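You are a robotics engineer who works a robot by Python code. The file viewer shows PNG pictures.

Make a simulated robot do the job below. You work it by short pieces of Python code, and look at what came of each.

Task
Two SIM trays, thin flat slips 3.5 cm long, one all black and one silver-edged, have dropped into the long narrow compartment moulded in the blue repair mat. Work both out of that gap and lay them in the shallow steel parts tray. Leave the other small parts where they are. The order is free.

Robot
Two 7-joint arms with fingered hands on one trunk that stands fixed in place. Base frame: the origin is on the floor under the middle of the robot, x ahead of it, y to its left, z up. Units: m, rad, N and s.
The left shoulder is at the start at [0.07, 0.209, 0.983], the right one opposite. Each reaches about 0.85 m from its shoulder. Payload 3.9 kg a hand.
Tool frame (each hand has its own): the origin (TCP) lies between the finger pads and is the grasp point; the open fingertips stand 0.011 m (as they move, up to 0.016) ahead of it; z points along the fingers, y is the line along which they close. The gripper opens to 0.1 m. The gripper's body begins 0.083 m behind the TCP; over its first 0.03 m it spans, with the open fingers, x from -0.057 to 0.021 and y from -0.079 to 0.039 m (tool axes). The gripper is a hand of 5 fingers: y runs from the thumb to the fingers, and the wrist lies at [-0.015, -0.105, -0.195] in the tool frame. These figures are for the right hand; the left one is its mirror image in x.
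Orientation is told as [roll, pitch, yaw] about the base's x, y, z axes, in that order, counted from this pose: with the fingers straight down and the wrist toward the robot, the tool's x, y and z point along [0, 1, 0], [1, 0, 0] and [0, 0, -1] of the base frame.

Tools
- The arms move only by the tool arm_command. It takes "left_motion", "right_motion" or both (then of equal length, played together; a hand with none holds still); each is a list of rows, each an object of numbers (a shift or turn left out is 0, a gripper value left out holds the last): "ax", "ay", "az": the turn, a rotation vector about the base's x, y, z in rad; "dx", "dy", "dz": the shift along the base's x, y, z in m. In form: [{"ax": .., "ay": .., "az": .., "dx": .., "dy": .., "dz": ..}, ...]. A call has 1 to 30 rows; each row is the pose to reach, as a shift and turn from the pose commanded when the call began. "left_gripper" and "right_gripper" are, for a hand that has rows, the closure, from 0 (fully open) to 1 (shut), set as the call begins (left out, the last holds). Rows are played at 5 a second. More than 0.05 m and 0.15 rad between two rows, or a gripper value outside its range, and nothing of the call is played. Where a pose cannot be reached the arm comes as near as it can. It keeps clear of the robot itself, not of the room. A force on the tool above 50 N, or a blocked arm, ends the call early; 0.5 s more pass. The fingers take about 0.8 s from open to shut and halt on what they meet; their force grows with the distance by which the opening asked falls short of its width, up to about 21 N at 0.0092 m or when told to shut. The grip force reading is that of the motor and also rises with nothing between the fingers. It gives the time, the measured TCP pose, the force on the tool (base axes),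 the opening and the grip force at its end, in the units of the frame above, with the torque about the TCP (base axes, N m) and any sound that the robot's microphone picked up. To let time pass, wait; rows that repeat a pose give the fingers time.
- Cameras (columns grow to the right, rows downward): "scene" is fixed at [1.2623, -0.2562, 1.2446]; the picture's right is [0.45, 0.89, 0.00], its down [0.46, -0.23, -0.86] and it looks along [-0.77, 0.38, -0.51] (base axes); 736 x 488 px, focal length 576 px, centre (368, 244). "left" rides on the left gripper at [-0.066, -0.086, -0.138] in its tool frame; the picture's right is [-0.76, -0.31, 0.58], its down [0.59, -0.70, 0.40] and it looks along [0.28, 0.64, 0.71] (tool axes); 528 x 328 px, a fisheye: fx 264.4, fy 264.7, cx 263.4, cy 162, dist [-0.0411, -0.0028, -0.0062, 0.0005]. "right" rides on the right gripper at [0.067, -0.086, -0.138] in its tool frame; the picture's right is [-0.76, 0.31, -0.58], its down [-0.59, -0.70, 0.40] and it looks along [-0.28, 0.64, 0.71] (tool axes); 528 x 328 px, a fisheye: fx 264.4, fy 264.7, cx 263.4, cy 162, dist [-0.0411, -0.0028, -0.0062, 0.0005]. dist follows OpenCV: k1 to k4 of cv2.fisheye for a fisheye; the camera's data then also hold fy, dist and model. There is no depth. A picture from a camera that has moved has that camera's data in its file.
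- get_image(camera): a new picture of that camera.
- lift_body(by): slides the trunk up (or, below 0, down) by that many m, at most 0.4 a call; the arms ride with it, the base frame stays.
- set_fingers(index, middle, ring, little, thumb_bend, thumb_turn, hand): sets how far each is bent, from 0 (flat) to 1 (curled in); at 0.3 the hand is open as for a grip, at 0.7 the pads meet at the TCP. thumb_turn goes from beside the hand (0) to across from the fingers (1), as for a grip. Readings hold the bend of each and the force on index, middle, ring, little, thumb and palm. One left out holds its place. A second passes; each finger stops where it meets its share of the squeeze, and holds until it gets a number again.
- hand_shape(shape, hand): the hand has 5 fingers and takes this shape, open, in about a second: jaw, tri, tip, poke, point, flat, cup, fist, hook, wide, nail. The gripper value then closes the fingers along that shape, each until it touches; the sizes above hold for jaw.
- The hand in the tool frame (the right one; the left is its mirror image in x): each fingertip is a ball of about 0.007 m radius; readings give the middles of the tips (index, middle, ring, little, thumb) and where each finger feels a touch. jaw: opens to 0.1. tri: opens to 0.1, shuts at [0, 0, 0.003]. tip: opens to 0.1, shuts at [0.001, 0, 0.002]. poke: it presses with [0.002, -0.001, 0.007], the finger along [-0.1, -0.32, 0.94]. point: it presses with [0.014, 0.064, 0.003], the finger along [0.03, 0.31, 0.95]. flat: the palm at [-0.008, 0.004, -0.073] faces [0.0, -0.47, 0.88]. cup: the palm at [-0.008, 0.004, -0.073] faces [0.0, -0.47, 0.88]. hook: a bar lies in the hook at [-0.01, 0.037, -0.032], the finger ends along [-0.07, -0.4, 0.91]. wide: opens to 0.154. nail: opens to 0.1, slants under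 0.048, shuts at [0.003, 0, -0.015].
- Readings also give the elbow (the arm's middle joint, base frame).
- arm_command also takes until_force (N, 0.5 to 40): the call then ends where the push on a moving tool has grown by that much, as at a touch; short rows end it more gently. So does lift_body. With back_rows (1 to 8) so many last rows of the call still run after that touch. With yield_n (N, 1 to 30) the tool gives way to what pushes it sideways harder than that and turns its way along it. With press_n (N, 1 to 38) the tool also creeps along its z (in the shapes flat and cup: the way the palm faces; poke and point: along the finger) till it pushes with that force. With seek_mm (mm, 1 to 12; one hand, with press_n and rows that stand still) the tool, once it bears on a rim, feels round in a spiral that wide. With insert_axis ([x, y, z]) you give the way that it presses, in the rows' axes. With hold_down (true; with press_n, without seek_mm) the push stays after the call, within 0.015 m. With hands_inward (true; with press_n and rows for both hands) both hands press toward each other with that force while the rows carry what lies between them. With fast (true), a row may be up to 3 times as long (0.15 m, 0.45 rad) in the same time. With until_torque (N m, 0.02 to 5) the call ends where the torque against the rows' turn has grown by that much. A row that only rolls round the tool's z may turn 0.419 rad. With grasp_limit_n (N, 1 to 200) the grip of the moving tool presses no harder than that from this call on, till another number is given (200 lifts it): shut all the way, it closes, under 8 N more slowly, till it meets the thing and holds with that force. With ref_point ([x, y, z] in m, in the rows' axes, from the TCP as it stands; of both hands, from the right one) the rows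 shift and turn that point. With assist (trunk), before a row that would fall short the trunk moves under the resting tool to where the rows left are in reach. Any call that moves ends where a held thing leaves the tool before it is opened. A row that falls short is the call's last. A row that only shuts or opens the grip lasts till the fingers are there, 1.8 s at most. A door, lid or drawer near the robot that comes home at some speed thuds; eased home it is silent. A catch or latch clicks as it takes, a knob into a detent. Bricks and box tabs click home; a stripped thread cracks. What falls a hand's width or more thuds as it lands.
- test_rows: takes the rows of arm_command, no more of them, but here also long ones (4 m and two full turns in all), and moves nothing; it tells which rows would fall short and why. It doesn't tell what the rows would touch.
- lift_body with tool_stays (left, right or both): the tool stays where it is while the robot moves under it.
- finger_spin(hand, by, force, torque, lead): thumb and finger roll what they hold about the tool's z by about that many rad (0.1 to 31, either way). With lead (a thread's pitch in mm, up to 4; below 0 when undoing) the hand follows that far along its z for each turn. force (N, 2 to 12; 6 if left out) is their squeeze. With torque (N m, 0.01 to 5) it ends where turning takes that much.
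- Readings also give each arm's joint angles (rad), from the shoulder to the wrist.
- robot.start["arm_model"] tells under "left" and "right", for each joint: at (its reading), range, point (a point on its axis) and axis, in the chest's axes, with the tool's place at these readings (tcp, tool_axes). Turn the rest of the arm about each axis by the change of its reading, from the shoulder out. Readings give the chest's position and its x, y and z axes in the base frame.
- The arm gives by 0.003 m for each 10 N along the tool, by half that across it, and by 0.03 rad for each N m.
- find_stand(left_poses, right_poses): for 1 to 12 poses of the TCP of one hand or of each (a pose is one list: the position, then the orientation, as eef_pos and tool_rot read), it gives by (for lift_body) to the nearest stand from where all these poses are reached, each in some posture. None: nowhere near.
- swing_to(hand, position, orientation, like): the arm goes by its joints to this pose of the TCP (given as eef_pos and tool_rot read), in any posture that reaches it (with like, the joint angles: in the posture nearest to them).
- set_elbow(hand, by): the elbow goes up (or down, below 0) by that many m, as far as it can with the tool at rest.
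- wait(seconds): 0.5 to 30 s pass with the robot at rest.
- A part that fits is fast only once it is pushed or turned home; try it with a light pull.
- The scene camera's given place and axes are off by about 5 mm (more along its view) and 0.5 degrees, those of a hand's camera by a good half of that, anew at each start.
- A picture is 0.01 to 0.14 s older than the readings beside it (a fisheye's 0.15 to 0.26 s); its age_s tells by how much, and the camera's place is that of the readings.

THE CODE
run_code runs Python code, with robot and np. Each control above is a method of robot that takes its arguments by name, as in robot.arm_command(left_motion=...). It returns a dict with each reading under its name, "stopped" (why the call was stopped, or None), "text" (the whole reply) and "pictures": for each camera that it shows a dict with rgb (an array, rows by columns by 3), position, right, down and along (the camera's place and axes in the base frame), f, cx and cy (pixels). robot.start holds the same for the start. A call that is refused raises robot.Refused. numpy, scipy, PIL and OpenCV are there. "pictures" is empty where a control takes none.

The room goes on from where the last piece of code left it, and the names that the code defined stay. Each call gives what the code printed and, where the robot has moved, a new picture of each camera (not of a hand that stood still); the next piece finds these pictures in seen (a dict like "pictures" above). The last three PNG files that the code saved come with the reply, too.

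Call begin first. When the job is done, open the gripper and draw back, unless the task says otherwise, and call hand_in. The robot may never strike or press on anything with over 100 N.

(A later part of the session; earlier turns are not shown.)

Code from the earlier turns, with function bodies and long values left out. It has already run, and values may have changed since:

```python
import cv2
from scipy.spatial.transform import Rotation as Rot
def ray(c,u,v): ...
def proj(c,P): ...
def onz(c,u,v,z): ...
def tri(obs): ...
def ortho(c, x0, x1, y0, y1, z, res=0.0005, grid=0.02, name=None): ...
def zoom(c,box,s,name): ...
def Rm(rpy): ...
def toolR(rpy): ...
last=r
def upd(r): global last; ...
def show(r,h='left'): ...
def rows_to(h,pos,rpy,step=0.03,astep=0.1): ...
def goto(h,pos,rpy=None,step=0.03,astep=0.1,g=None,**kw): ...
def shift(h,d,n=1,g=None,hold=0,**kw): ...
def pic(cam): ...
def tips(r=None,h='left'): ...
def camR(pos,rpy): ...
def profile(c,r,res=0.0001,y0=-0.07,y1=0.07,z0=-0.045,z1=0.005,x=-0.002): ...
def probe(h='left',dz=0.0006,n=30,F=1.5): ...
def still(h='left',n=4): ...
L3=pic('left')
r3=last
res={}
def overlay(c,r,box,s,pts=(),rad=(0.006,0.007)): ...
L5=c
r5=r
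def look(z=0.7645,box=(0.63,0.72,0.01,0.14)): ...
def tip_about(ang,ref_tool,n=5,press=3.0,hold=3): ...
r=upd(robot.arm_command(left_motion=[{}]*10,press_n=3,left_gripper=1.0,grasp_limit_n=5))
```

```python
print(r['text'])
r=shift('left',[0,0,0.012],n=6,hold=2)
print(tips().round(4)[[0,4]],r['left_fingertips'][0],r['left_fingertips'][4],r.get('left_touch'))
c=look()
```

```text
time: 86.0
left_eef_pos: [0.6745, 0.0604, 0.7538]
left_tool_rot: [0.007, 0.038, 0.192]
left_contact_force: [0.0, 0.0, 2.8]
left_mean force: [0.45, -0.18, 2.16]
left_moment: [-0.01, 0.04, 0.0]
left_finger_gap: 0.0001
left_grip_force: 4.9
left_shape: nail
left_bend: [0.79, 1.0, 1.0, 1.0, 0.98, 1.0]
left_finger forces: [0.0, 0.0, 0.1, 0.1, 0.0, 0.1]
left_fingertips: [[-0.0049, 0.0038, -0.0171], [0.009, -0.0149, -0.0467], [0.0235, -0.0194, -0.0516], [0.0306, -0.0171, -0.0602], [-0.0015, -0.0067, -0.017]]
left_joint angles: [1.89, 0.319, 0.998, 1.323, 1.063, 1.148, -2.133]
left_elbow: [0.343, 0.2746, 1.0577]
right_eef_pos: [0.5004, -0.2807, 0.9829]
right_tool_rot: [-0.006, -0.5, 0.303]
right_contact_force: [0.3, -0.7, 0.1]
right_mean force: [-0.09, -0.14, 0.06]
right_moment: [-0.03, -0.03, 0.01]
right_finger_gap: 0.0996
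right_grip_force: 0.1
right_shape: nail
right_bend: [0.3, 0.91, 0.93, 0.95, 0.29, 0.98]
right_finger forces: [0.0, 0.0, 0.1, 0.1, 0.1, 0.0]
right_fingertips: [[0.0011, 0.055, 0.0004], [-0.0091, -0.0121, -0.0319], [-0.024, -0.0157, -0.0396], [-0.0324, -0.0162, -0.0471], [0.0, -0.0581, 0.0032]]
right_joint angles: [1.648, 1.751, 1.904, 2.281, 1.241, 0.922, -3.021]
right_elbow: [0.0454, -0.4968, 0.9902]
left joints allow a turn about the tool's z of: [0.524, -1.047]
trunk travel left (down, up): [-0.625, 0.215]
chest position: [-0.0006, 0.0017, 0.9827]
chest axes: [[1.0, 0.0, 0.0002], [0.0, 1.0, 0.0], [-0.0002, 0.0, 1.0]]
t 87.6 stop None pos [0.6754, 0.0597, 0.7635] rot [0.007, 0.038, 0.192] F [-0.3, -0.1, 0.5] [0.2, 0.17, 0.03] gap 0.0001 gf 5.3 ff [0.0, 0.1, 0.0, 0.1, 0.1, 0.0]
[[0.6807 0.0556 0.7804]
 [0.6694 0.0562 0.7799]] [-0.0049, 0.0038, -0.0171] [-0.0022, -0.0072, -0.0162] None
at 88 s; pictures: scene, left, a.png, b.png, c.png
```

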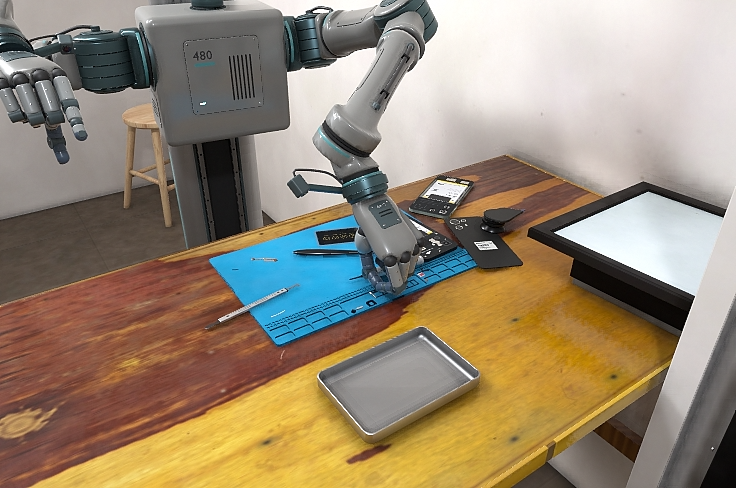

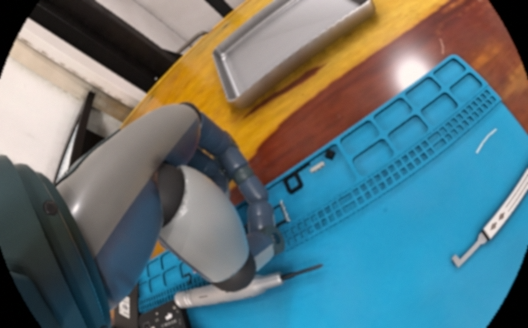

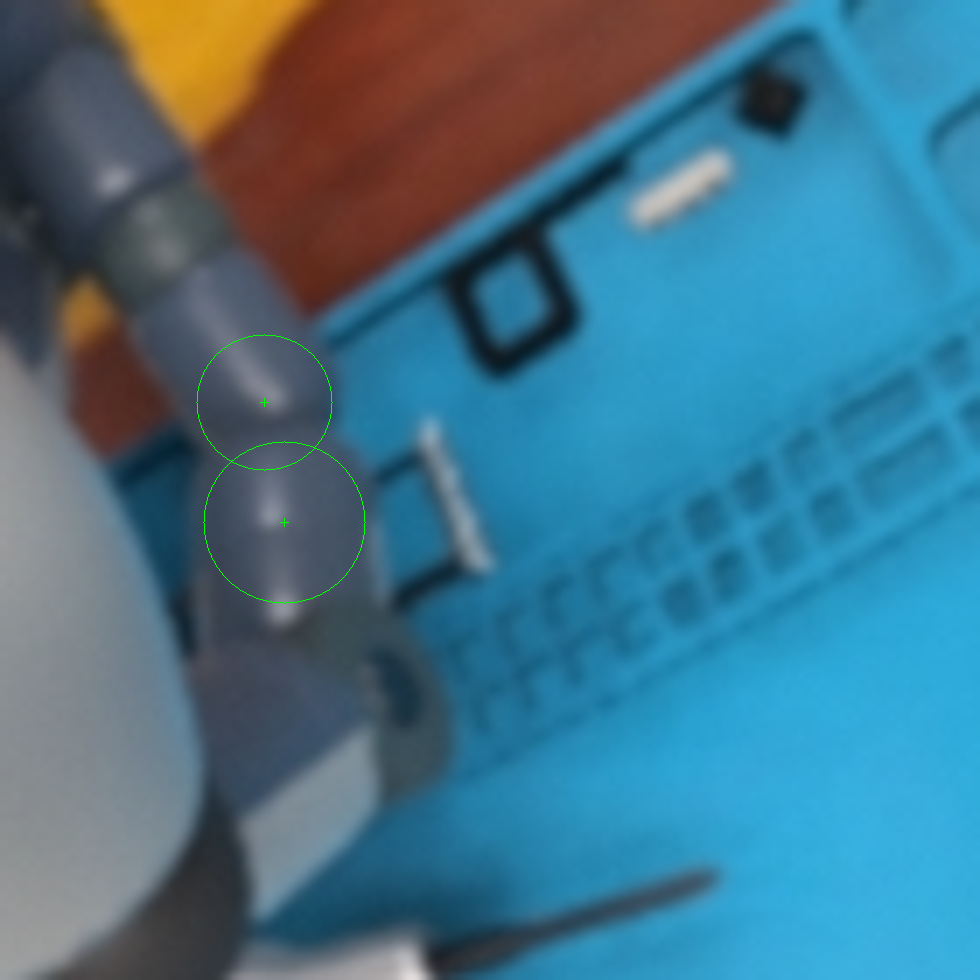

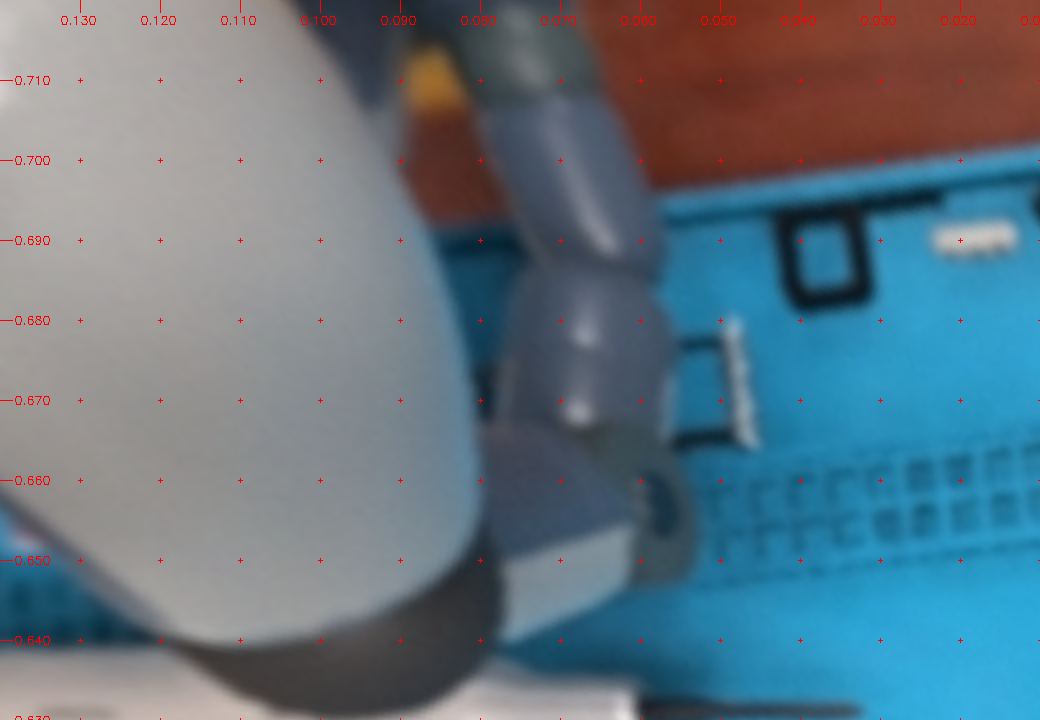

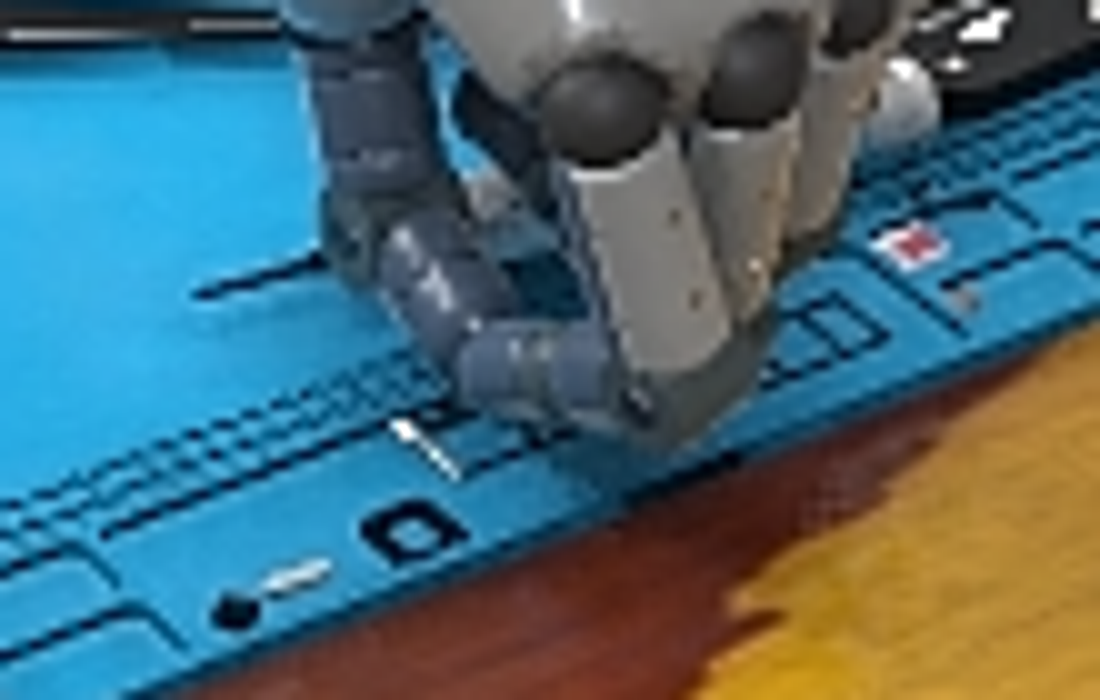

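```python
from scipy.optimize import least_squares
from scipy import ndimage as ndi
ZM=0.7645;ZT=0.7614
def gray(c):
    g=np.log(c['rgb'].astype(np.float32).mean(2)+10)
    return g
def patch(c,g,cx,cy,z,h,res=0.0002):
    n=int(round(h/res));a=np.arange(-n,n+1)*res
    X,Y=np.meshgrid(cx+a,cy+a,indexing='ij')
    uv=proj(c,np.stack([X,Y,np.full_like(X,z)],-1)).astype(np.float32)
    o=cv2.remap(g,uv[...,0],uv[...,1],cv2.INTER_CUBIC)
    ok=uv[...,0].min()>2 and uv[...,1].min()>2 and uv[...,0].max()<505 and uv[...,1].max()<325
    # hand mask: left of a line
    free=(uv[...,0]>np.interp(uv[...,1],[0,100,180,230,270,300,328],[0,205,272,292,303,270,120])).all()
    return cv2.GaussianBlur(o,(0,0),1.5)-cv2.GaussianBlur(o,(0,0),9),ok and free
def matpt(u,v):  # u across (x), v along (y) from a point on the far rim
    return np.array([0.7005,0.0])+u*np.array([0.991,0.133])+v*np.array([-0.133,0.991])
PTS=[(*matpt(u,v),ZM) for u in (-0.010,-0.022,-0.034,-0.044) for v in np.arange(-0.10,0.03,0.011)]
PTS+=[(0.652,-0.088,ZM-0.0007),(0.6455,-0.0125,ZM-0.0007)]
PTS+=[(x,y,ZT) for x in (0.72,0.735,0.75) for y in np.arange(-0.04,0.10,0.016)]
def moved(c,x,piv):
    Rr_=Rot.from_rotvec(x[3:]).as_matrix();d=dict(c)
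    d['position']=piv+Rr_@(np.array(c['position'])-piv)+x[:3]
    for k in('right','down','along'):d[k]=Rr_@np.array(c[k])
    return d
REF=L5;gREF=gray(REF);TP=[patch(REF,gREF,*P,0.006) for P in PTS]
def register(c,r,verbose=False):
    g=gray(c);piv=np.array(r['left_eef_pos']);x=np.zeros(6);cc=c
    for it in range(2):
        W=[];U=[];Wt=[]
        for P,(t,ok) in zip(PTS,TP):
            if not ok:continue
            s,ok2=patch(cc,g,*P,0.0084)
            if not ok2:continue
            m=cv2.matchTemplate(s,t,cv2.TM_CCOEFF_NORMED);i,j=np.unravel_index(m.argmax(),m.shape)
            if m[i,j]<0.7 or min(i,j)<1 or max(i,j)>m.shape[0]-2:continue
            gx=np.array([m[i+1,j]-m[i-1,j],m[i,j+1]-m[i,j-1]])/2
            H=np.array([[m[i+1,j]-2*m[i,j]+m[i-1,j],(m[i+1,j+1]-m[i+1,j-1]-m[i-1,j+1]+m[i-1,j-1])/4],[0,m[i,j+1]-2*m[i,j]+m[i,j-1]]]);H[1,0]=H[0,1]
            ev,V=np.linalg.eigh(-H)
            if ev.min()<=1e-4:continue
            dd=np.clip(-np.linalg.solve(H,gx),-1,1)
            off=(np.array([i,j])+dd-(m.shape[0]-1)/2)*0.0002
            W.append(P);U.append(proj(cc,np.array(P)+[off[0],off[1],0]));Wt.append((V*np.sqrt(ev/0.04)).T*(1 if P[2]>ZT+1e-4 else 0.5))
        W=np.array(W);Wt=np.array(Wt)
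        D=np.array([ray(c,*u) for u in U])
        def f(x):
            Rr_=Rot.from_rotvec(x[3:]).as_matrix();o=piv+Rr_@(np.array(c['position'])-piv)+x[:3];d=D@Rr_.T
            Q=o+d*((W[:,2]-o[2])/d[:,2])[:,None]
            e=np.einsum('nij,nj->ni',Wt,(Q-W)[:,:2])/0.0001
            return np.r_[e.ravel(),x[:3]/0.001,x[3:]/0.003]
        sol=least_squares(f,x,loss='soft_l1',x_scale=1e-3);x=sol.x;cc=moved(c,x,piv)
    pos=piv+x[:3];Rt=Rot.from_rotvec(x[3:]).as_matrix()@toolR(r['left_tool_rot'])
    if verbose:print('n',len(W),'corr mm',(x[:3]*1000).round(2),'mrad',(x[3:]*1000).round(1),'rms',np.sqrt(np.mean(f(x)[:-6]**2)).round(2))
    return cc,pos,Rt
for nm,(rr,cc) in dict(floor=(r3,L3),strip=res['strip'][:2],mat=res['mat'][:2],table=res['table'][:2],ref=(r5,L5),now=(last,c)).items():
    c2,pos,Rt=register(cc,rr,True);print(nm,pos.round(5),rr['left_finger forces'][0])
```

```text
n 40 corr mm [ 0.07 -0.8  -0.78] mrad [ 4.1 -6.3 -1.3] rms 1.86
floor [0.67197 0.0186  0.76972] 0.4
n 31 corr mm [ 0.17 -1.1  -1.82] mrad [ 4.8 -6.3 -0.3] rms 1.55
strip [0.65297 0.0146  0.76928] 0.4
n 24 corr mm [ 0.13 -0.57 -1.51] mrad [ 3.3 -5.8  1.7] rms 1.63
mat [ 0.62603 -0.00227  0.76929] 0.5
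n 41 corr mm [-0.37 -1.42 -0.26] mrad [9.3 7.7 1.3] rms 2.57
table [0.71153 0.01688 0.76814] 0.3
n 64 corr mm [-0.05 -0.    0.08] mrad [1.1 0.6 0.4] rms 2.09
ref [0.67605 0.0654  0.77128] 0.1
n 57 corr mm [-1.55 -1.62  0.38] mrad [1.3 1.6 0.7] rms 2.4
now [0.67385 0.05808 0.76388] 0.0
at 88 s; pictures: none, as the robot has not moved
```

```python
r=goto('left',[0.675,0.075,0.79],[0,0,0.13],step=0.01)
r=goto('left',[0.675,0.135,0.785],[0,0,0.13],step=0.02)
r=still(n=3)
c=pic('left');L6=c;r6=r
zoom(c,(250,120,400,260),8,'a.png')
ortho(c,0.62,0.72,0.0,0.15,0.7645,res=0.0001,grid=0.01,name='b.png');
```

```text
t 88.9 stop None pos [0.6737, 0.0747, 0.7898] rot [-0.005, 0.003, 0.127] F [-0.4, 0.4, 0.2] None gap 0.0001 gf 5.1 ff [0.0, 0.0, 0.0, 0.1, 0.0, 0.0]
t 90.1 stop None pos [0.6769, 0.1348, 0.7849] rot [0.004, -0.004, 0.126] F [0.8, -0.3, -0.4] None gap 0.0001 gf 4.6 ff [0.1, 0.0, 0.1, 0.0, 0.1, 0.0]
t 90.7 stop None pos [0.6769, 0.1346, 0.7847] rot [0.004, -0.002, 0.131] F [0.2, 0.6, 0.2] [-0.04, 0.06, 0.01] gap 0.0001 gf 5.0 ff [0.1, 0.0, 0.1, 0.0, 0.1, 0.1]
at 91 s; pictures: scene, left, a.png, b.png
```

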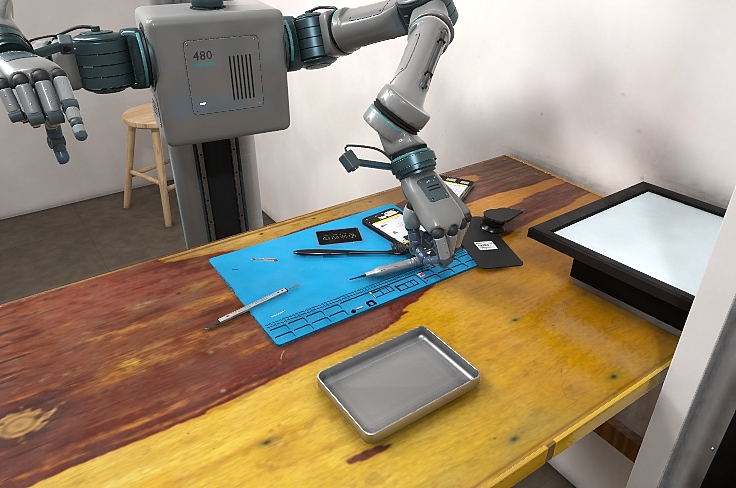

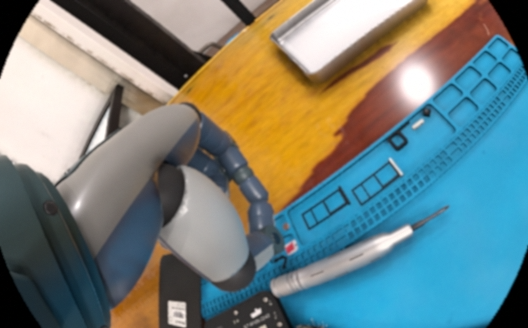

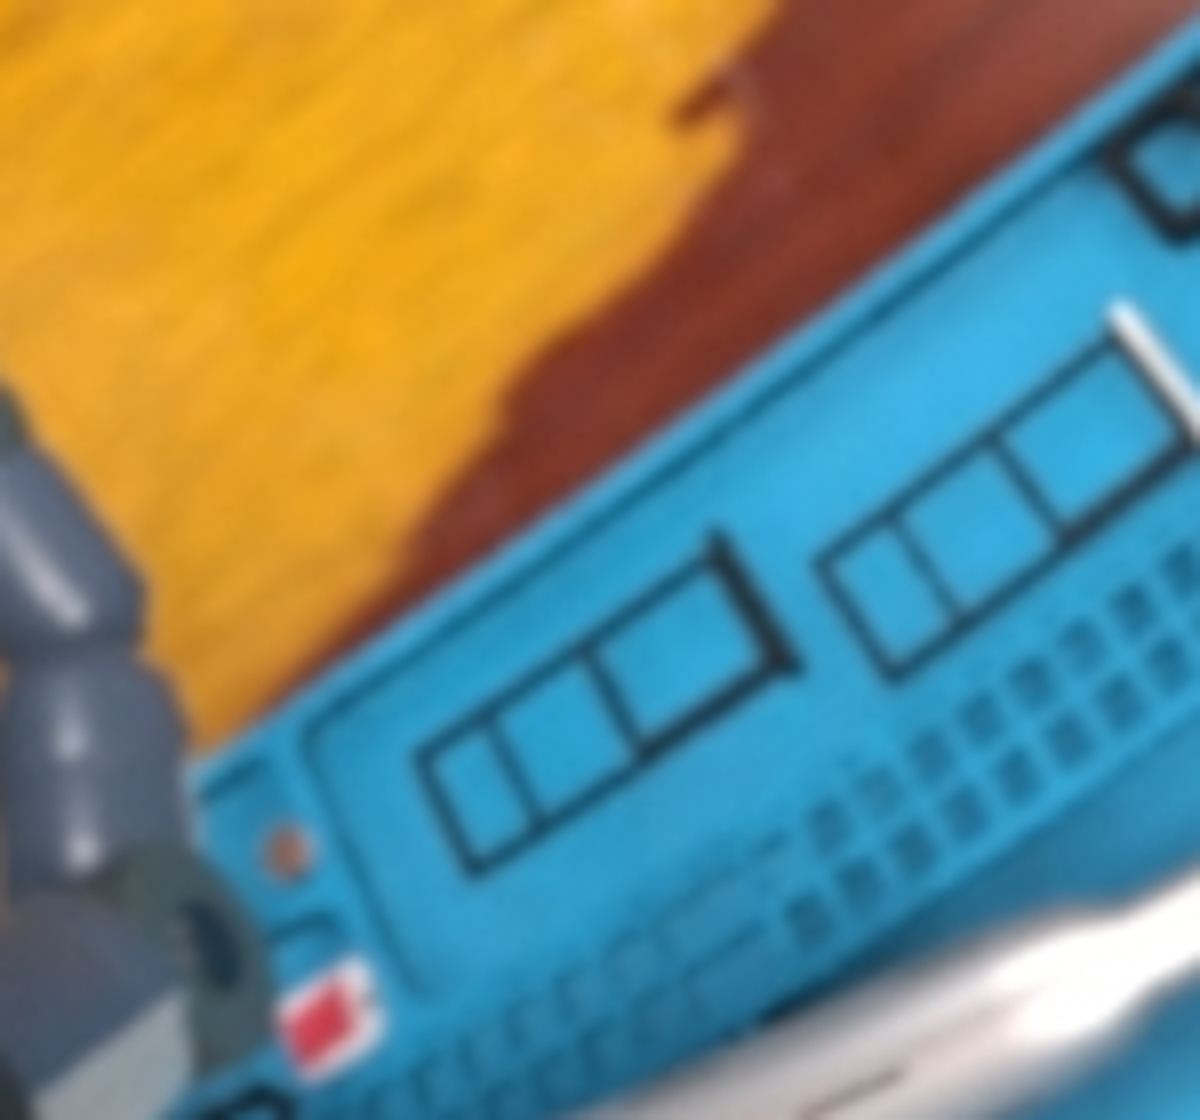

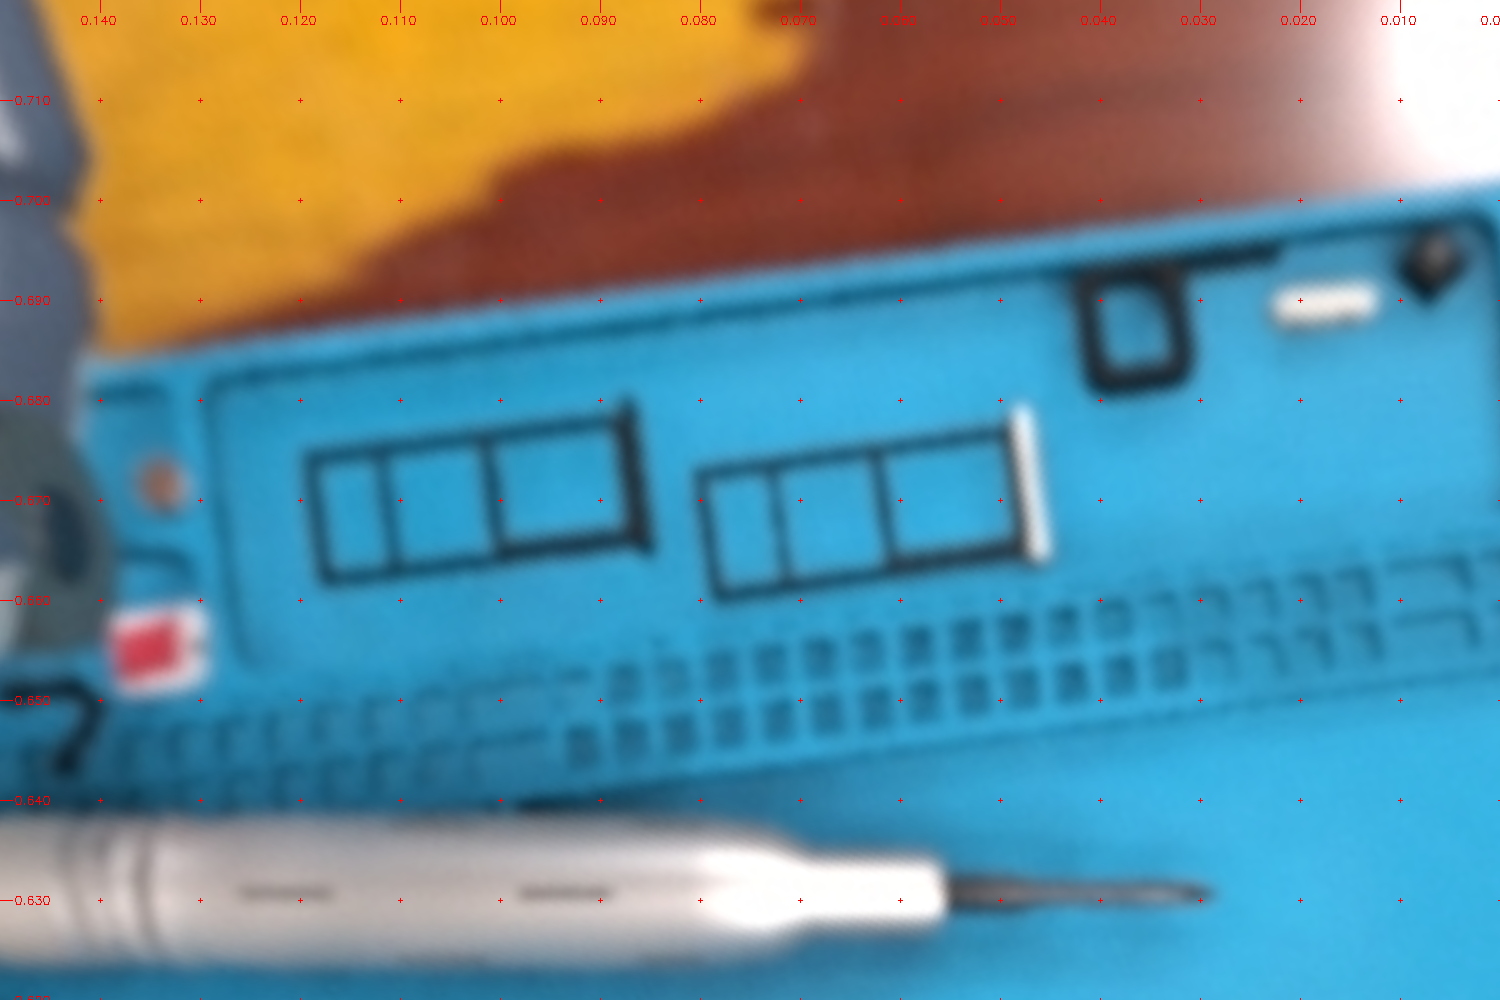

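```python
def q(fn,*a,**k):
    import io,contextlib
    with contextlib.redirect_stdout(io.StringIO()): return fn(*a,**k)
q(goto,'left',[0.67,0.03,0.805],[0,0,0.13],step=0.02)
r=upd(robot.hand_shape(shape='poke',hand='left'))
q(still,n=4)
out={}
def feel(nm,xy,n=3):
    q(goto,'left',[xy[0]-0.0058,xy[1]+0.0023,0.779],[0,0,0.13],step=0.01)
    q(goto,'left',[xy[0]-0.0058,xy[1]+0.0023,0.776],None,step=0.01)
    zs=[]
    for k in range(n):
        r=q(probe,dz=0.0005,n=20,F=1.5);r=q(still,n=2)
        t=(r.get('left_touch') or [None])[0]
        tb=None if t is None else (np.array(r['left_eef_pos'])+toolR(r['left_tool_rot'])@t).round(4)
        zs.append(r['left_eef_pos'][2]);print(nm,r['left_eef_pos'],r['left_finger forces'][0],t,tb)
        q(shift,'left',[0,0,0.003],n=2)
    q(shift,'left',[0,0,0.005],n=2)
    out[nm]=zs;print(nm,np.mean(zs).round(5))
feel('floor',(0.674,0.024))
feel('strip',(0.6555,0.024))
feel('cap',(0.6715,0.047))
feel('window',(0.670,0.0548))
feel('crossbar',(0.6685,0.0635))
feel('floor2',(0.683,0.063))
feel('farrim',(0.6935,0.063))
q(goto,'left',[0.675,0.11,0.80],None,step=0.015)
c=pic('left');ortho(c,0.62,0.72,0.0,0.15,0.7645,res=0.000125,grid=0.01,name='b.png');
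```

```text
floor [0.667, 0.0263, 0.7696] 0.4 [-0.0055, 0.0057, 0.0081] [0.6734 0.0215 0.7616]
floor [0.669, 0.0259, 0.7705] 0.2 [-0.0045, 0.0049, 0.008] [0.6745 0.022  0.7626]
floor [0.6679, 0.0265, 0.7686] 0.4 [-0.0047, 0.0049, 0.008] [0.6734 0.0224 0.7607]
floor 0.76957
strip [0.6511, 0.0255, 0.7725] 0.3 None None
strip [0.65, 0.0268, 0.7722] 0.3 [-0.0044, 0.0049, 0.0075] [0.6554 0.0231 0.7647]
strip [0.6509, 0.026, 0.7715] 0.4 [-0.0041, 0.0053, 0.0075] [0.6567 0.0226 0.764 ]
strip 0.77207
cap [0.6652, 0.0492, 0.772] 0.3 [-0.0015, 0.005, 0.0081] [0.6703 0.0484 0.7639]
cap [0.6648, 0.05, 0.7728] 0.4 [-0.0015, 0.0052, 0.0092] [0.6701 0.0493 0.7636]
cap [0.6654, 0.0487, 0.7718] 0.3 [-0.0022, 0.0049, 0.0075] [0.6705 0.0472 0.7643]
cap 0.7722
window [0.6656, 0.0573, 0.7704] 0.1 None None
window [0.6643, 0.0572, 0.7708] 0.4 [-0.0048, 0.0054, 0.0079] [0.6702 0.0531 0.7629]
window [0.6638, 0.0573, 0.7691] 0.0 None None
window 0.7701
crossbar [0.6639, 0.0652, 0.7706] 0.5 [-0.0039, 0.0049, 0.0084] [0.6692 0.062  0.7622]
crossbar [0.6631, 0.0662, 0.7711] 0.1 None None
crossbar [0.663, 0.0656, 0.7716] 0.5 [-0.0037, 0.0044, 0.0078] [0.6678 0.0625 0.7638]
crossbar 0.7711
floor2 [0.6779, 0.0642, 0.7705] 0.8 [-0.0048, 0.005, 0.0076] [0.6835 0.0601 0.7629]
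floor2 [0.678, 0.0644, 0.7702] 0.5 [-0.0052, 0.0046, 0.0085] [0.6833 0.0599 0.7617]
floor2 [0.678, 0.0645, 0.7701] 0.3 None None
floor2 0.77027
farrim [0.688, 0.0645, 0.7702] 0.6 [-0.0002, 0.0028, 0.0065] [0.6908 0.0646 0.7637]
farrim [0.6894, 0.0654, 0.7719] 0.5 [0.0004, 0.0032, 0.0076] [0.6925 0.0662 0.7643]
farrim [0.6886, 0.0647, 0.7714] 0.3 [-0.0004, 0.0034, 0.0067] [0.692  0.0647 0.7647]
farrim 0.77117
at 192 s; pictures: scene, left, b.png
```

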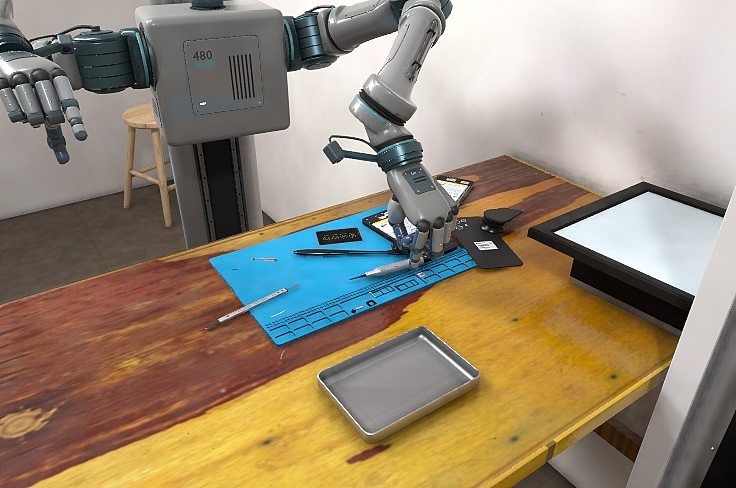

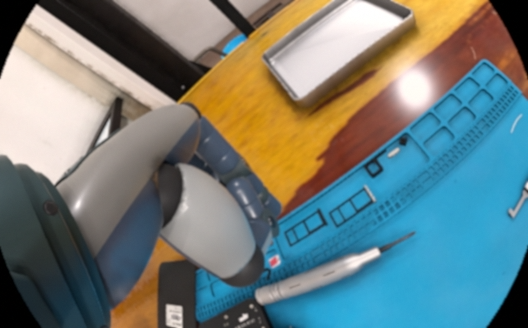

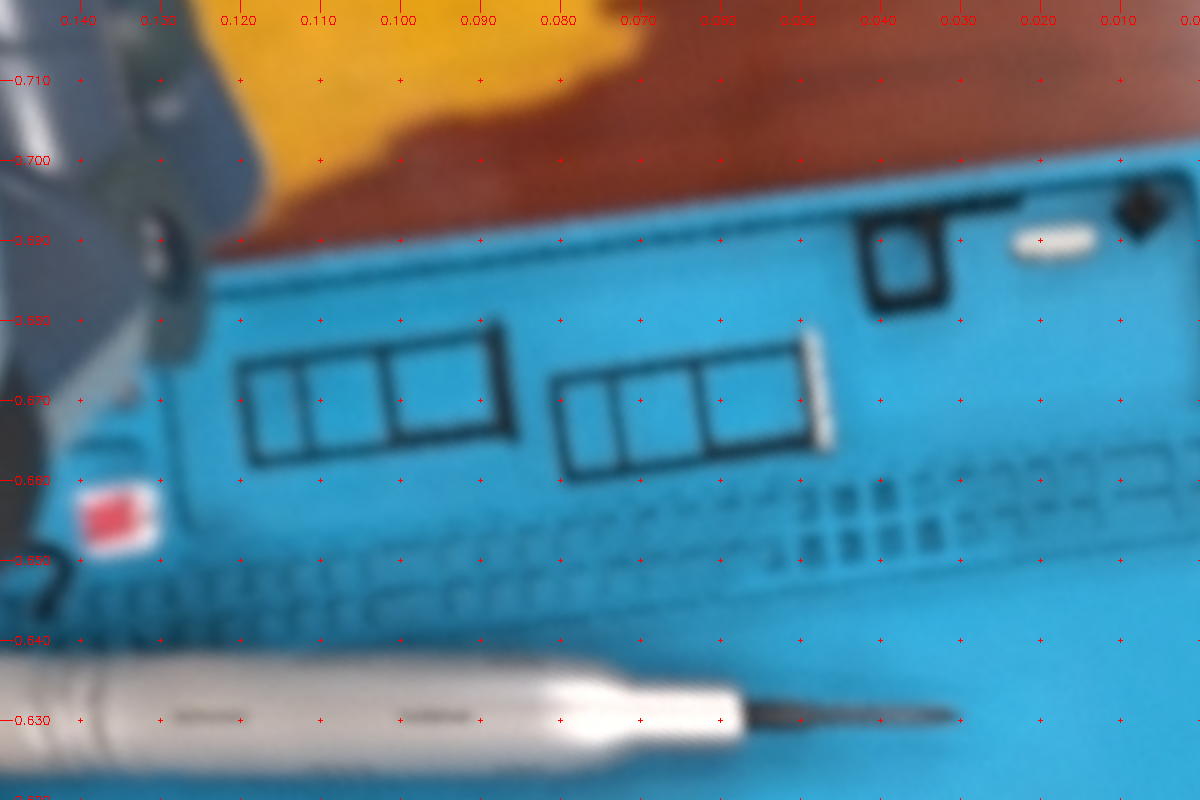

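```python
for pose in ([0.672,0.05,0.757,0,0,-1.44],[0.668,0.08,0.757,0,0,-1.44],[0.668,0.06,0.757,0,0,-1.30],[0.668,0.06,0.757,0.1,0,-1.44],[0.668,0.06,0.757,-0.1,0,-1.44],[0.668,0.06,0.757,-0.2,0,-1.44]):
    print('L',pose,robot.find_stand(left_poses=[pose])['text'], 'wrist',(np.array(pose[:3])+toolR(pose[3:])@[0.015,-0.105,-0.195]).round(3))
for pose in ([0.668,0.06,0.757,0,0,1.70],[0.668,0.06,0.757,0.2,0,1.70],[0.668,0.06,0.757,0.3,0,1.70]):
    print('R',pose,robot.find_stand(right_poses=[pose])['text'], 'wrist',(np.array(pose[:3])+toolR(pose[3:])@[-0.015,-0.105,-0.195]).round(3))
for rpy in ([0,0,-1.44],[-0.08,0,-1.44]):
    print(robot.test_rows(left_motion=rows_to('left',[0.67,0.06,0.78],rpy))['text'])
```

```text
L [0.672, 0.05, 0.757, 0, 0, -1.44] by: None wrist [0.673 0.156 0.952]
L [0.668, 0.08, 0.757, 0, 0, -1.44] by: None wrist [0.669 0.186 0.952]
L [0.668, 0.06, 0.757, 0, 0, -1.3] by: 0.0 wrist [0.654 0.165 0.952]
L [0.668, 0.06, 0.757, 0.1, 0, -1.44] by: 0.0 wrist [0.65  0.164 0.953]
L [0.668, 0.06, 0.757, -0.1, 0, -1.44] by: None wrist [0.688 0.169 0.95 ]
L [0.668, 0.06, 0.757, -0.2, 0, -1.44] by: None wrist [0.707 0.171 0.945]
R [0.668, 0.06, 0.757, 0, 0, 1.7] by: None wrist [ 0.696 -0.042  0.952]
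R [0.668, 0.06, 0.757, 0.2, 0, 1.7] by: None wrist [ 0.735 -0.037  0.945]
R [0.668, 0.06, 0.757, 0.3, 0, 1.7] by: None wrist [ 0.753 -0.035  0.939]
left hand would fall short: row 7, 8, 9, 10, 11, 12, 13, 14, 15, 16 (row 7: joint 7 at its end (1 is at the shoulder); short by 0.003 m and 0.087 rad; another posture of the arm reaches the last pose; with assist the robot looks for a place from which the rows are in reach)
left fingertips at the last pose, as now bent (base frame): [[0.667, 0.058, 0.781], [0.677, 0.073, 0.813], [0.691, 0.08, 0.822], [0.703, 0.081, 0.829], [0.663, 0.062, 0.82]]
left hand would fall short: row 7, 8, 9, 10, 11, 12, 13, 14, 15, 16 (row 7: joint 7 at its end (1 is at the shoulder); short by 0.004 m and 0.105 rad; another posture of the arm reaches the last pose; with assist the robot looks for a place from which the rows are in reach)
left fingertips at the last pose, as now bent (base frame): [[0.667, 0.058, 0.781], [0.68, 0.074, 0.812], [0.694, 0.081, 0.82], [0.706, 0.081, 0.826], [0.666, 0.063, 0.82]]
at 192 s; pictures: scene
```

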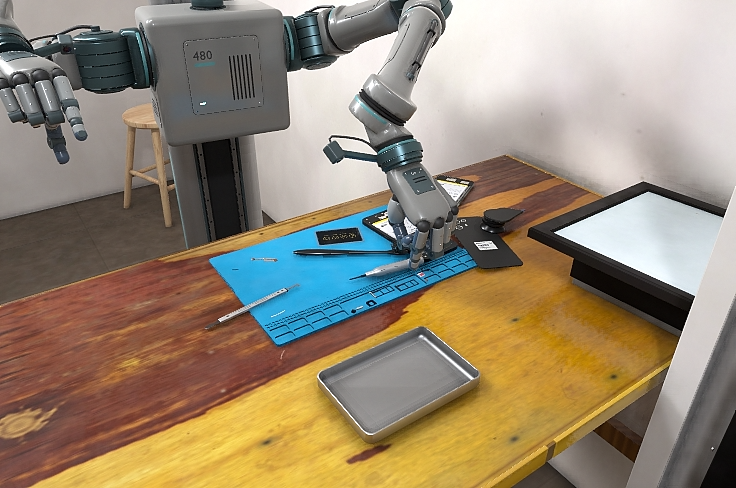

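```python
UX=np.array([0.991,0.133,0]);UY=np.array([-0.133,0.991,0])
def nail_down(xy):
    q(goto,'left',[xy[0]-0.0058,xy[1]+0.0018,0.781],[0,0,0.13],step=0.012)
    q(goto,'left',[xy[0]-0.0058,xy[1]+0.0018,0.776],None,step=0.01)
    r=probe(dz=0.0005,n=20,F=1.5);return r
def slide(ds,dz=-0.0002,step=0.001):
    rows=[];p0=np.zeros(3)
    for d in ds:
        n=int(np.ceil(np.linalg.norm(d)/step))
        for t in np.arange(1,n+1)/n:
            p_=p0+d*t;rows.append(dict(dx=p_[0],dy=p_[1],dz=dz))
        p0=p0+d
    r=upd(robot.arm_command(left_motion=rows));show(r);print(r.get('left_touch'));return r
def survey(y=0.125):
    q(shift,'left',[0,0,0.012],n=3)
    q(goto,'left',[0.672,y,0.795],[0,0,0.13],step=0.02);q(still,n=2)
    c=pic('left');ortho(c,0.63,0.71,0.0,0.14,0.7635,res=0.0001,grid=0.01,name='b.png');return c
nail_down((0.671,0.055))
slide([UY*0.0055,UX*0.011,-UX*0.002-UY*0.001])
c=survey()
```

```text
t 197.4 stop stopped in row 16 (left hand): the force on the tool changed by as much as was asked; the commanded pose now lies on the row's line, as far along as the tool got pos [0.6648, 0.0559, 0.7698] rot [-0.003, -0.002, 0.128] F [0.5, 0.2, -0.2] None gap 0.0001 gf 0.1 ff [0.3, 0.0, 0.0, 0.1, 0.0, 0.0]
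t 201.6 stop None pos [0.6733, 0.0624, 0.7707] rot [-0.005, -0.002, 0.128] F [0.9, 0.0, -0.2] None gap 0.0001 gf 0.0 ff [0.4, 0.0, 0.0, 0.1, 0.0, 0.1]
[[-0.0042, 0.006, 0.0082], None, None, None, None]
at 204 s; pictures: scene, left, b.png
```

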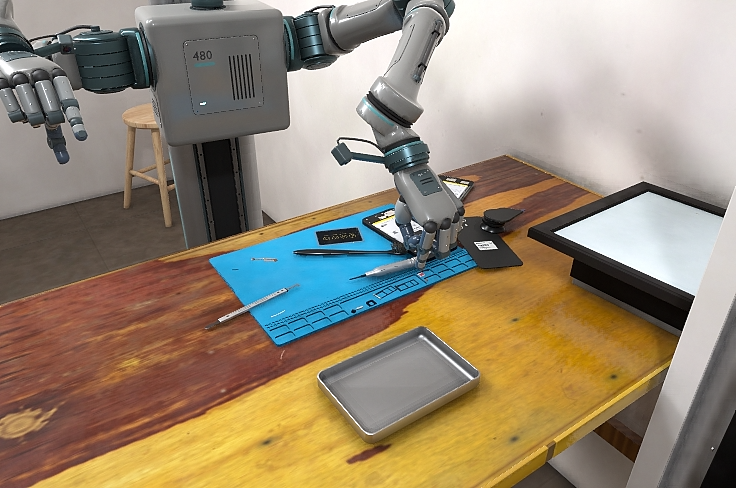

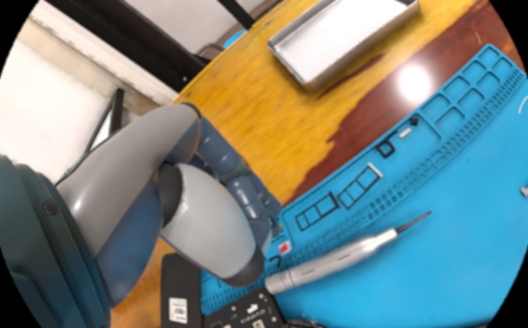

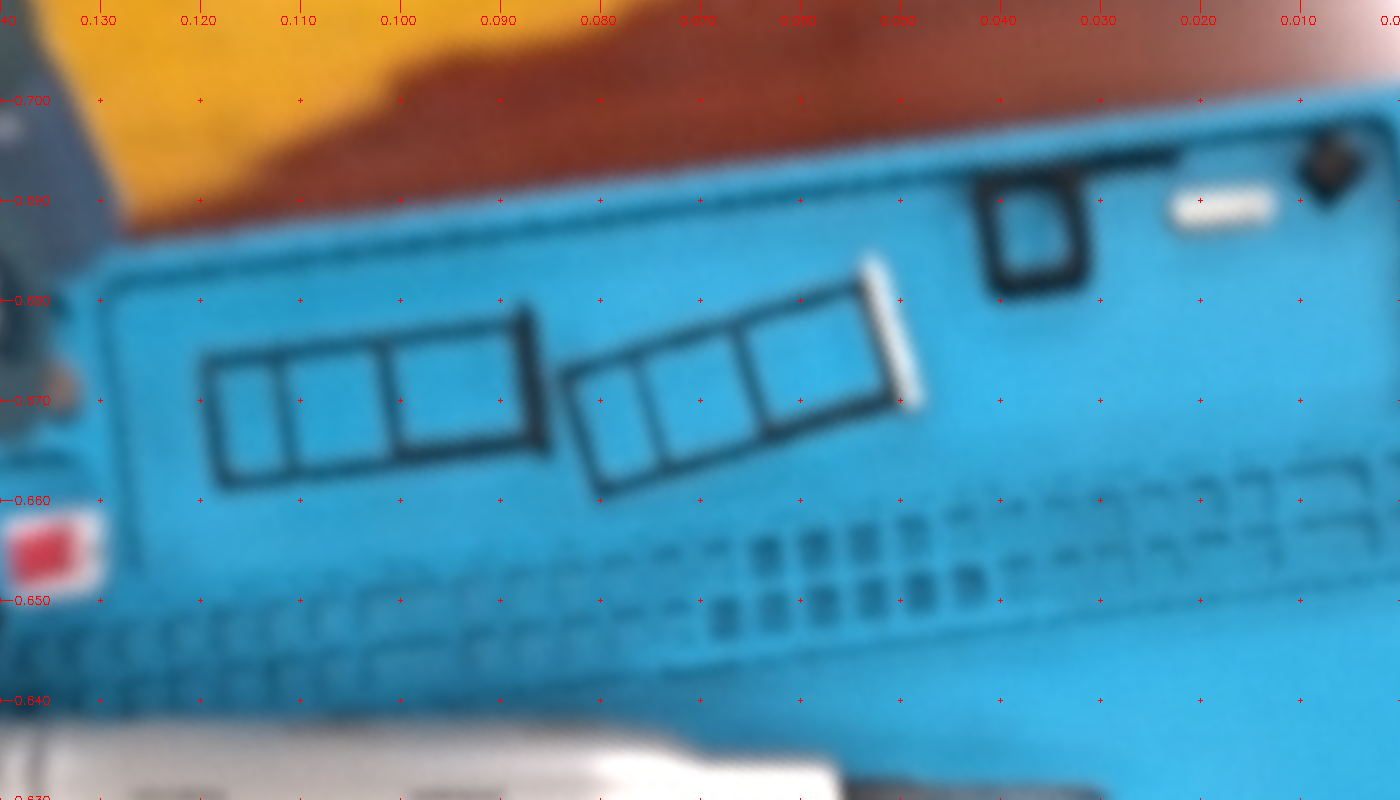

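```python
q(goto,'left',[0.674,0.06,0.81],[0,0.04,0.28],step=0.02)
r=upd(robot.hand_shape(shape='nail',hand='left'))
r=goto('left',[0.6743,0.0543,0.79],[0,0.04,0.28],step=0.01,g=0.85)
r=q(still,n=4)
r=goto('left',[0.6743,0.0543,0.765],[0,0.04,0.28],step=0.006)
r=goto('left',[0.6743,0.0543,0.761],None,step=0.002)
r=still(n=2)
def rep():
    r=last;print(tips().round(4)[[0,4]],r['left_fingertips'][0],r['left_fingertips'][4],r.get('left_touch'))
    for t in (r.get('left_touch') or []):
        if t is not None:print(' touch base',(np.array(r['left_eef_pos'])+toolR(r['left_tool_rot'])@t).round(4))
rep();c=look(z=0.7635)
```

```text
t 207.4 stop None pos [0.6748, 0.0541, 0.7917] rot [-0.002, 0.041, 0.28] F [0.1, -0.8, -0.8] None gap 0.0495 gf 0.1 ff [0.0, 0.0, 0.0, 0.0, 0.0, 0.0]
t 210.1 stop None pos [0.6737, 0.0543, 0.7645] rot [-0.002, 0.041, 0.28] F [-0.1, -0.4, -0.4] None gap 0.0146 gf 0.0 ff [0.0, 0.0, 0.0, 0.0, 0.0, 0.0]
t 210.8 stop None pos [0.6741, 0.0561, 0.7594] rot [-0.002, 0.041, 0.28] F [-0.4, 0.4, -0.6] None gap 0.0146 gf 0.0 ff [0.1, 0.0, 0.1, 0.0, 0.0, 0.1]
t 211.3 stop None pos [0.6741, 0.056, 0.7595] rot [-0.002, 0.041, 0.28] F [0.4, -1.1, 0.5] [0.06, -0.53, -0.11] gap 0.0146 gf 0.0 ff [0.0, 0.1, 0.0, 0.0, 0.0, 0.0]
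[[0.6898 0.0566 0.7734]
 [0.6606 0.0492 0.7743]] [-0.0038, 0.0147, -0.0145] [-0.0028, -0.0154, -0.0142] None
at 211 s; pictures: scene, left, a.png, b.png, c.png
```

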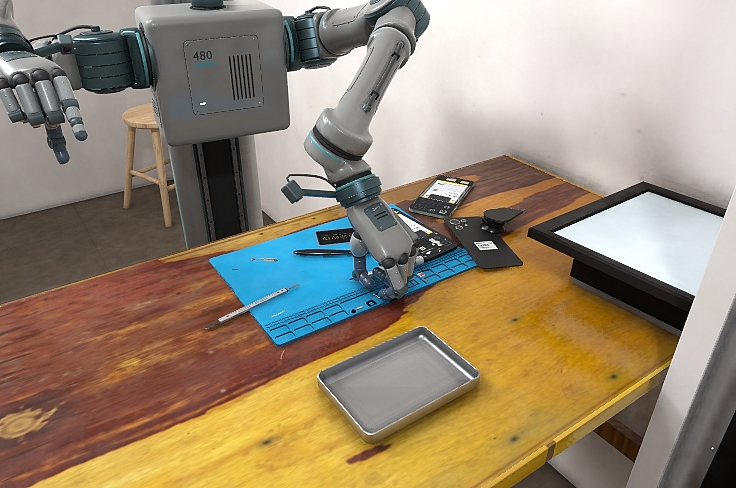

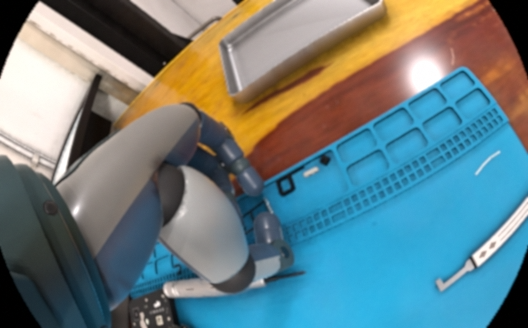

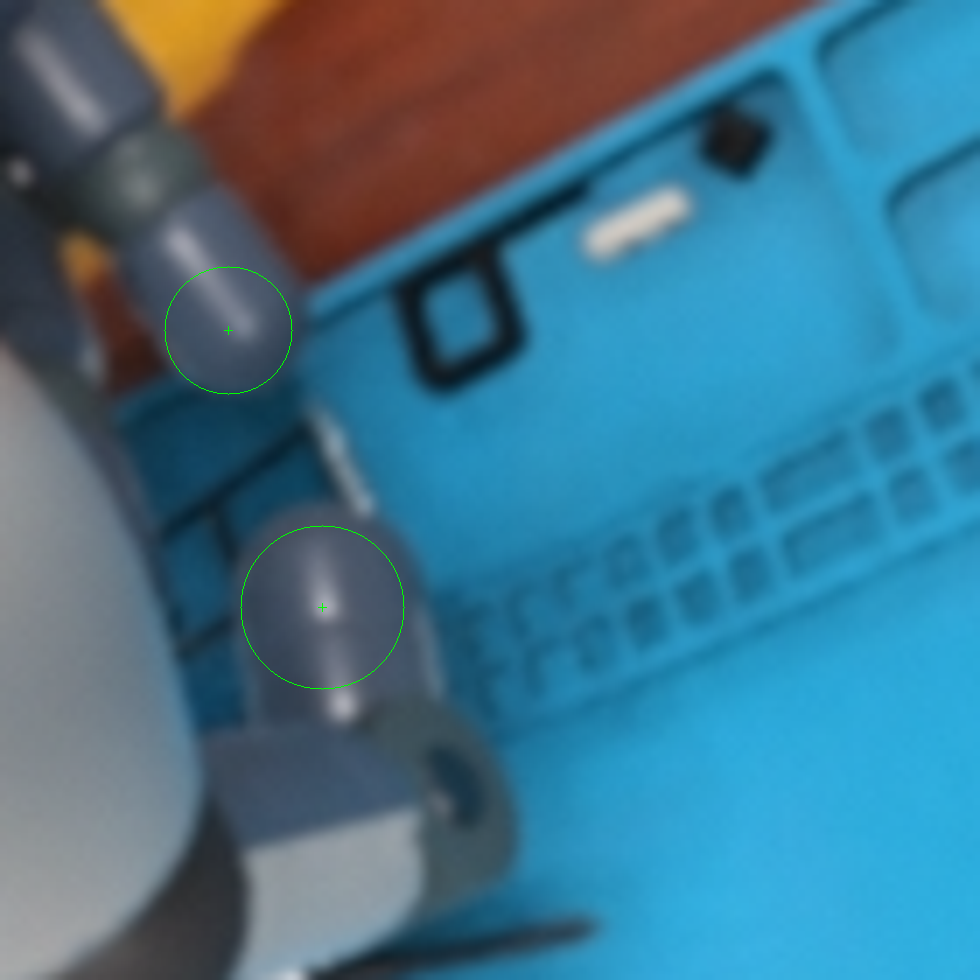

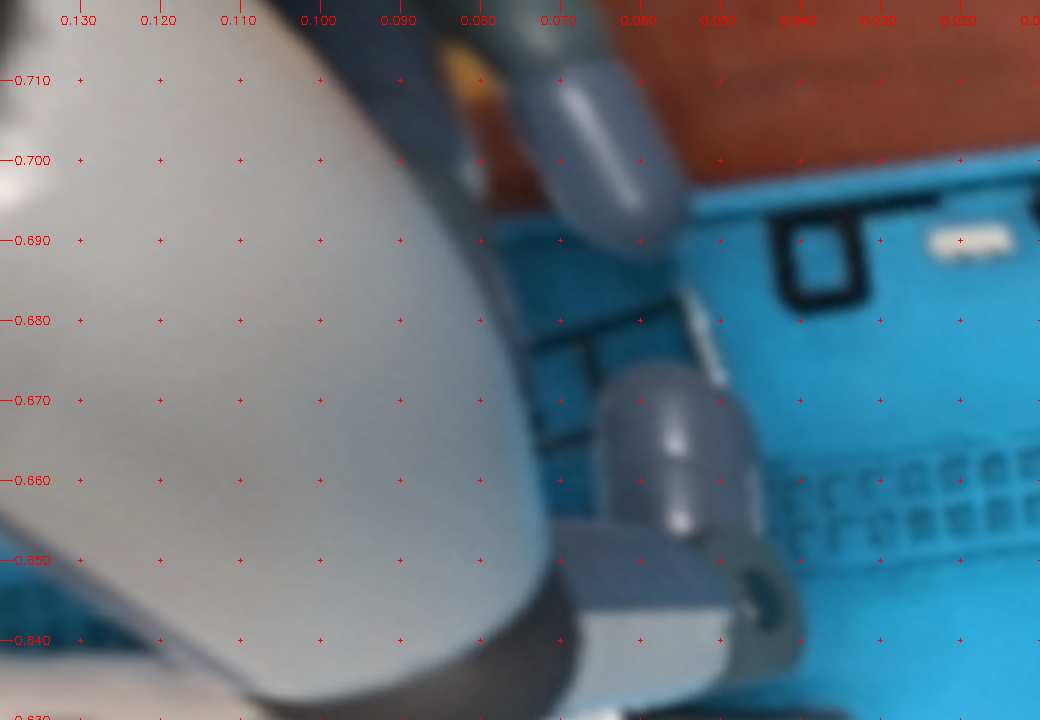

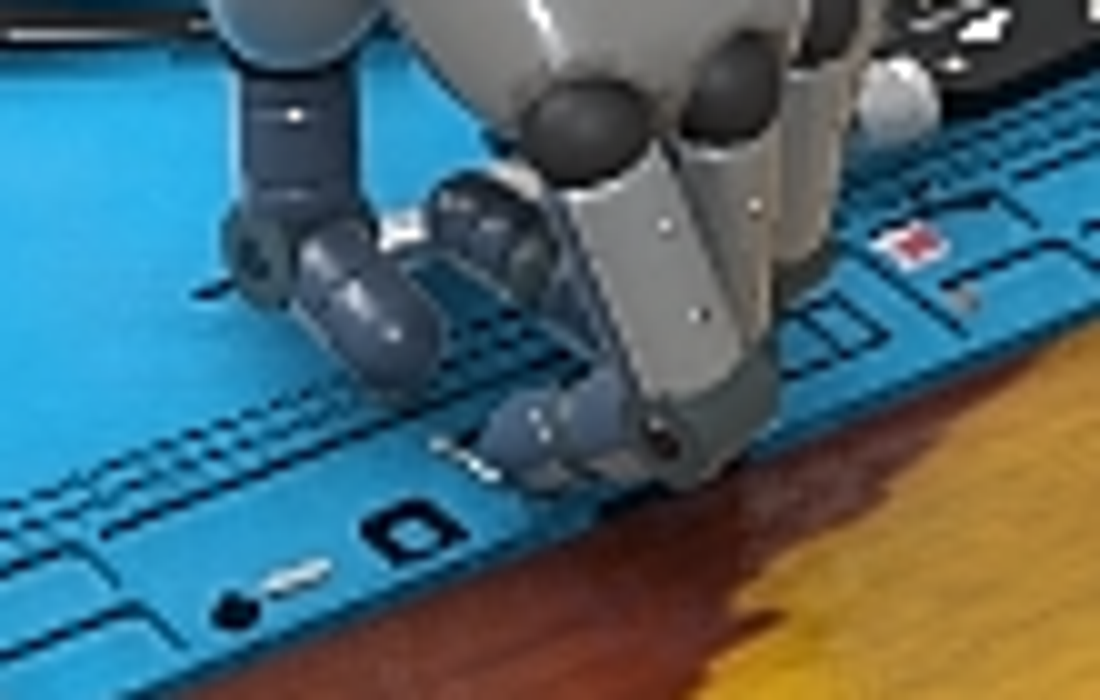

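```python
r=probe(dz=0.0005,n=14,F=1.8)
r=upd(robot.arm_command(left_motion=[{}]*8,press_n=3));show(r);rep()
c=look(z=0.7635)
```

```text
t 214.4 stop stopped in row 13 (left hand): the force on the tool changed by as much as was asked; the commanded pose now lies on the row's line, as far along as the tool got pos [0.6735, 0.0542, 0.7572] rot [-0.002, 0.041, 0.28] F [0.0, -1.1, 1.6] None gap 0.0151 gf 0.1 ff [1.4, 0.0, 0.0, 0.0, 0.1, 0.1]
t 216.2 stop None pos [0.6731, 0.0541, 0.7571] rot [-0.003, 0.038, 0.281] F [-0.4, -0.4, 3.5] [-0.39, 0.01, 2.71] gap 0.0151 gf 0.1 ff [3.1, 0.0, 0.0, 0.0, 0.0, 0.0]
[[0.6887 0.0556 0.7712]
 [0.6596 0.0473 0.7719]] [-0.0029, 0.0149, -0.0147] [-0.0028, -0.0154, -0.0142] [[-0.006, 0.0171, -0.0078], None, None, None, None]
 touch base [0.6915 0.0532 0.7643]
at 216 s; pictures: scene, left, a.png, b.png, c.png
```

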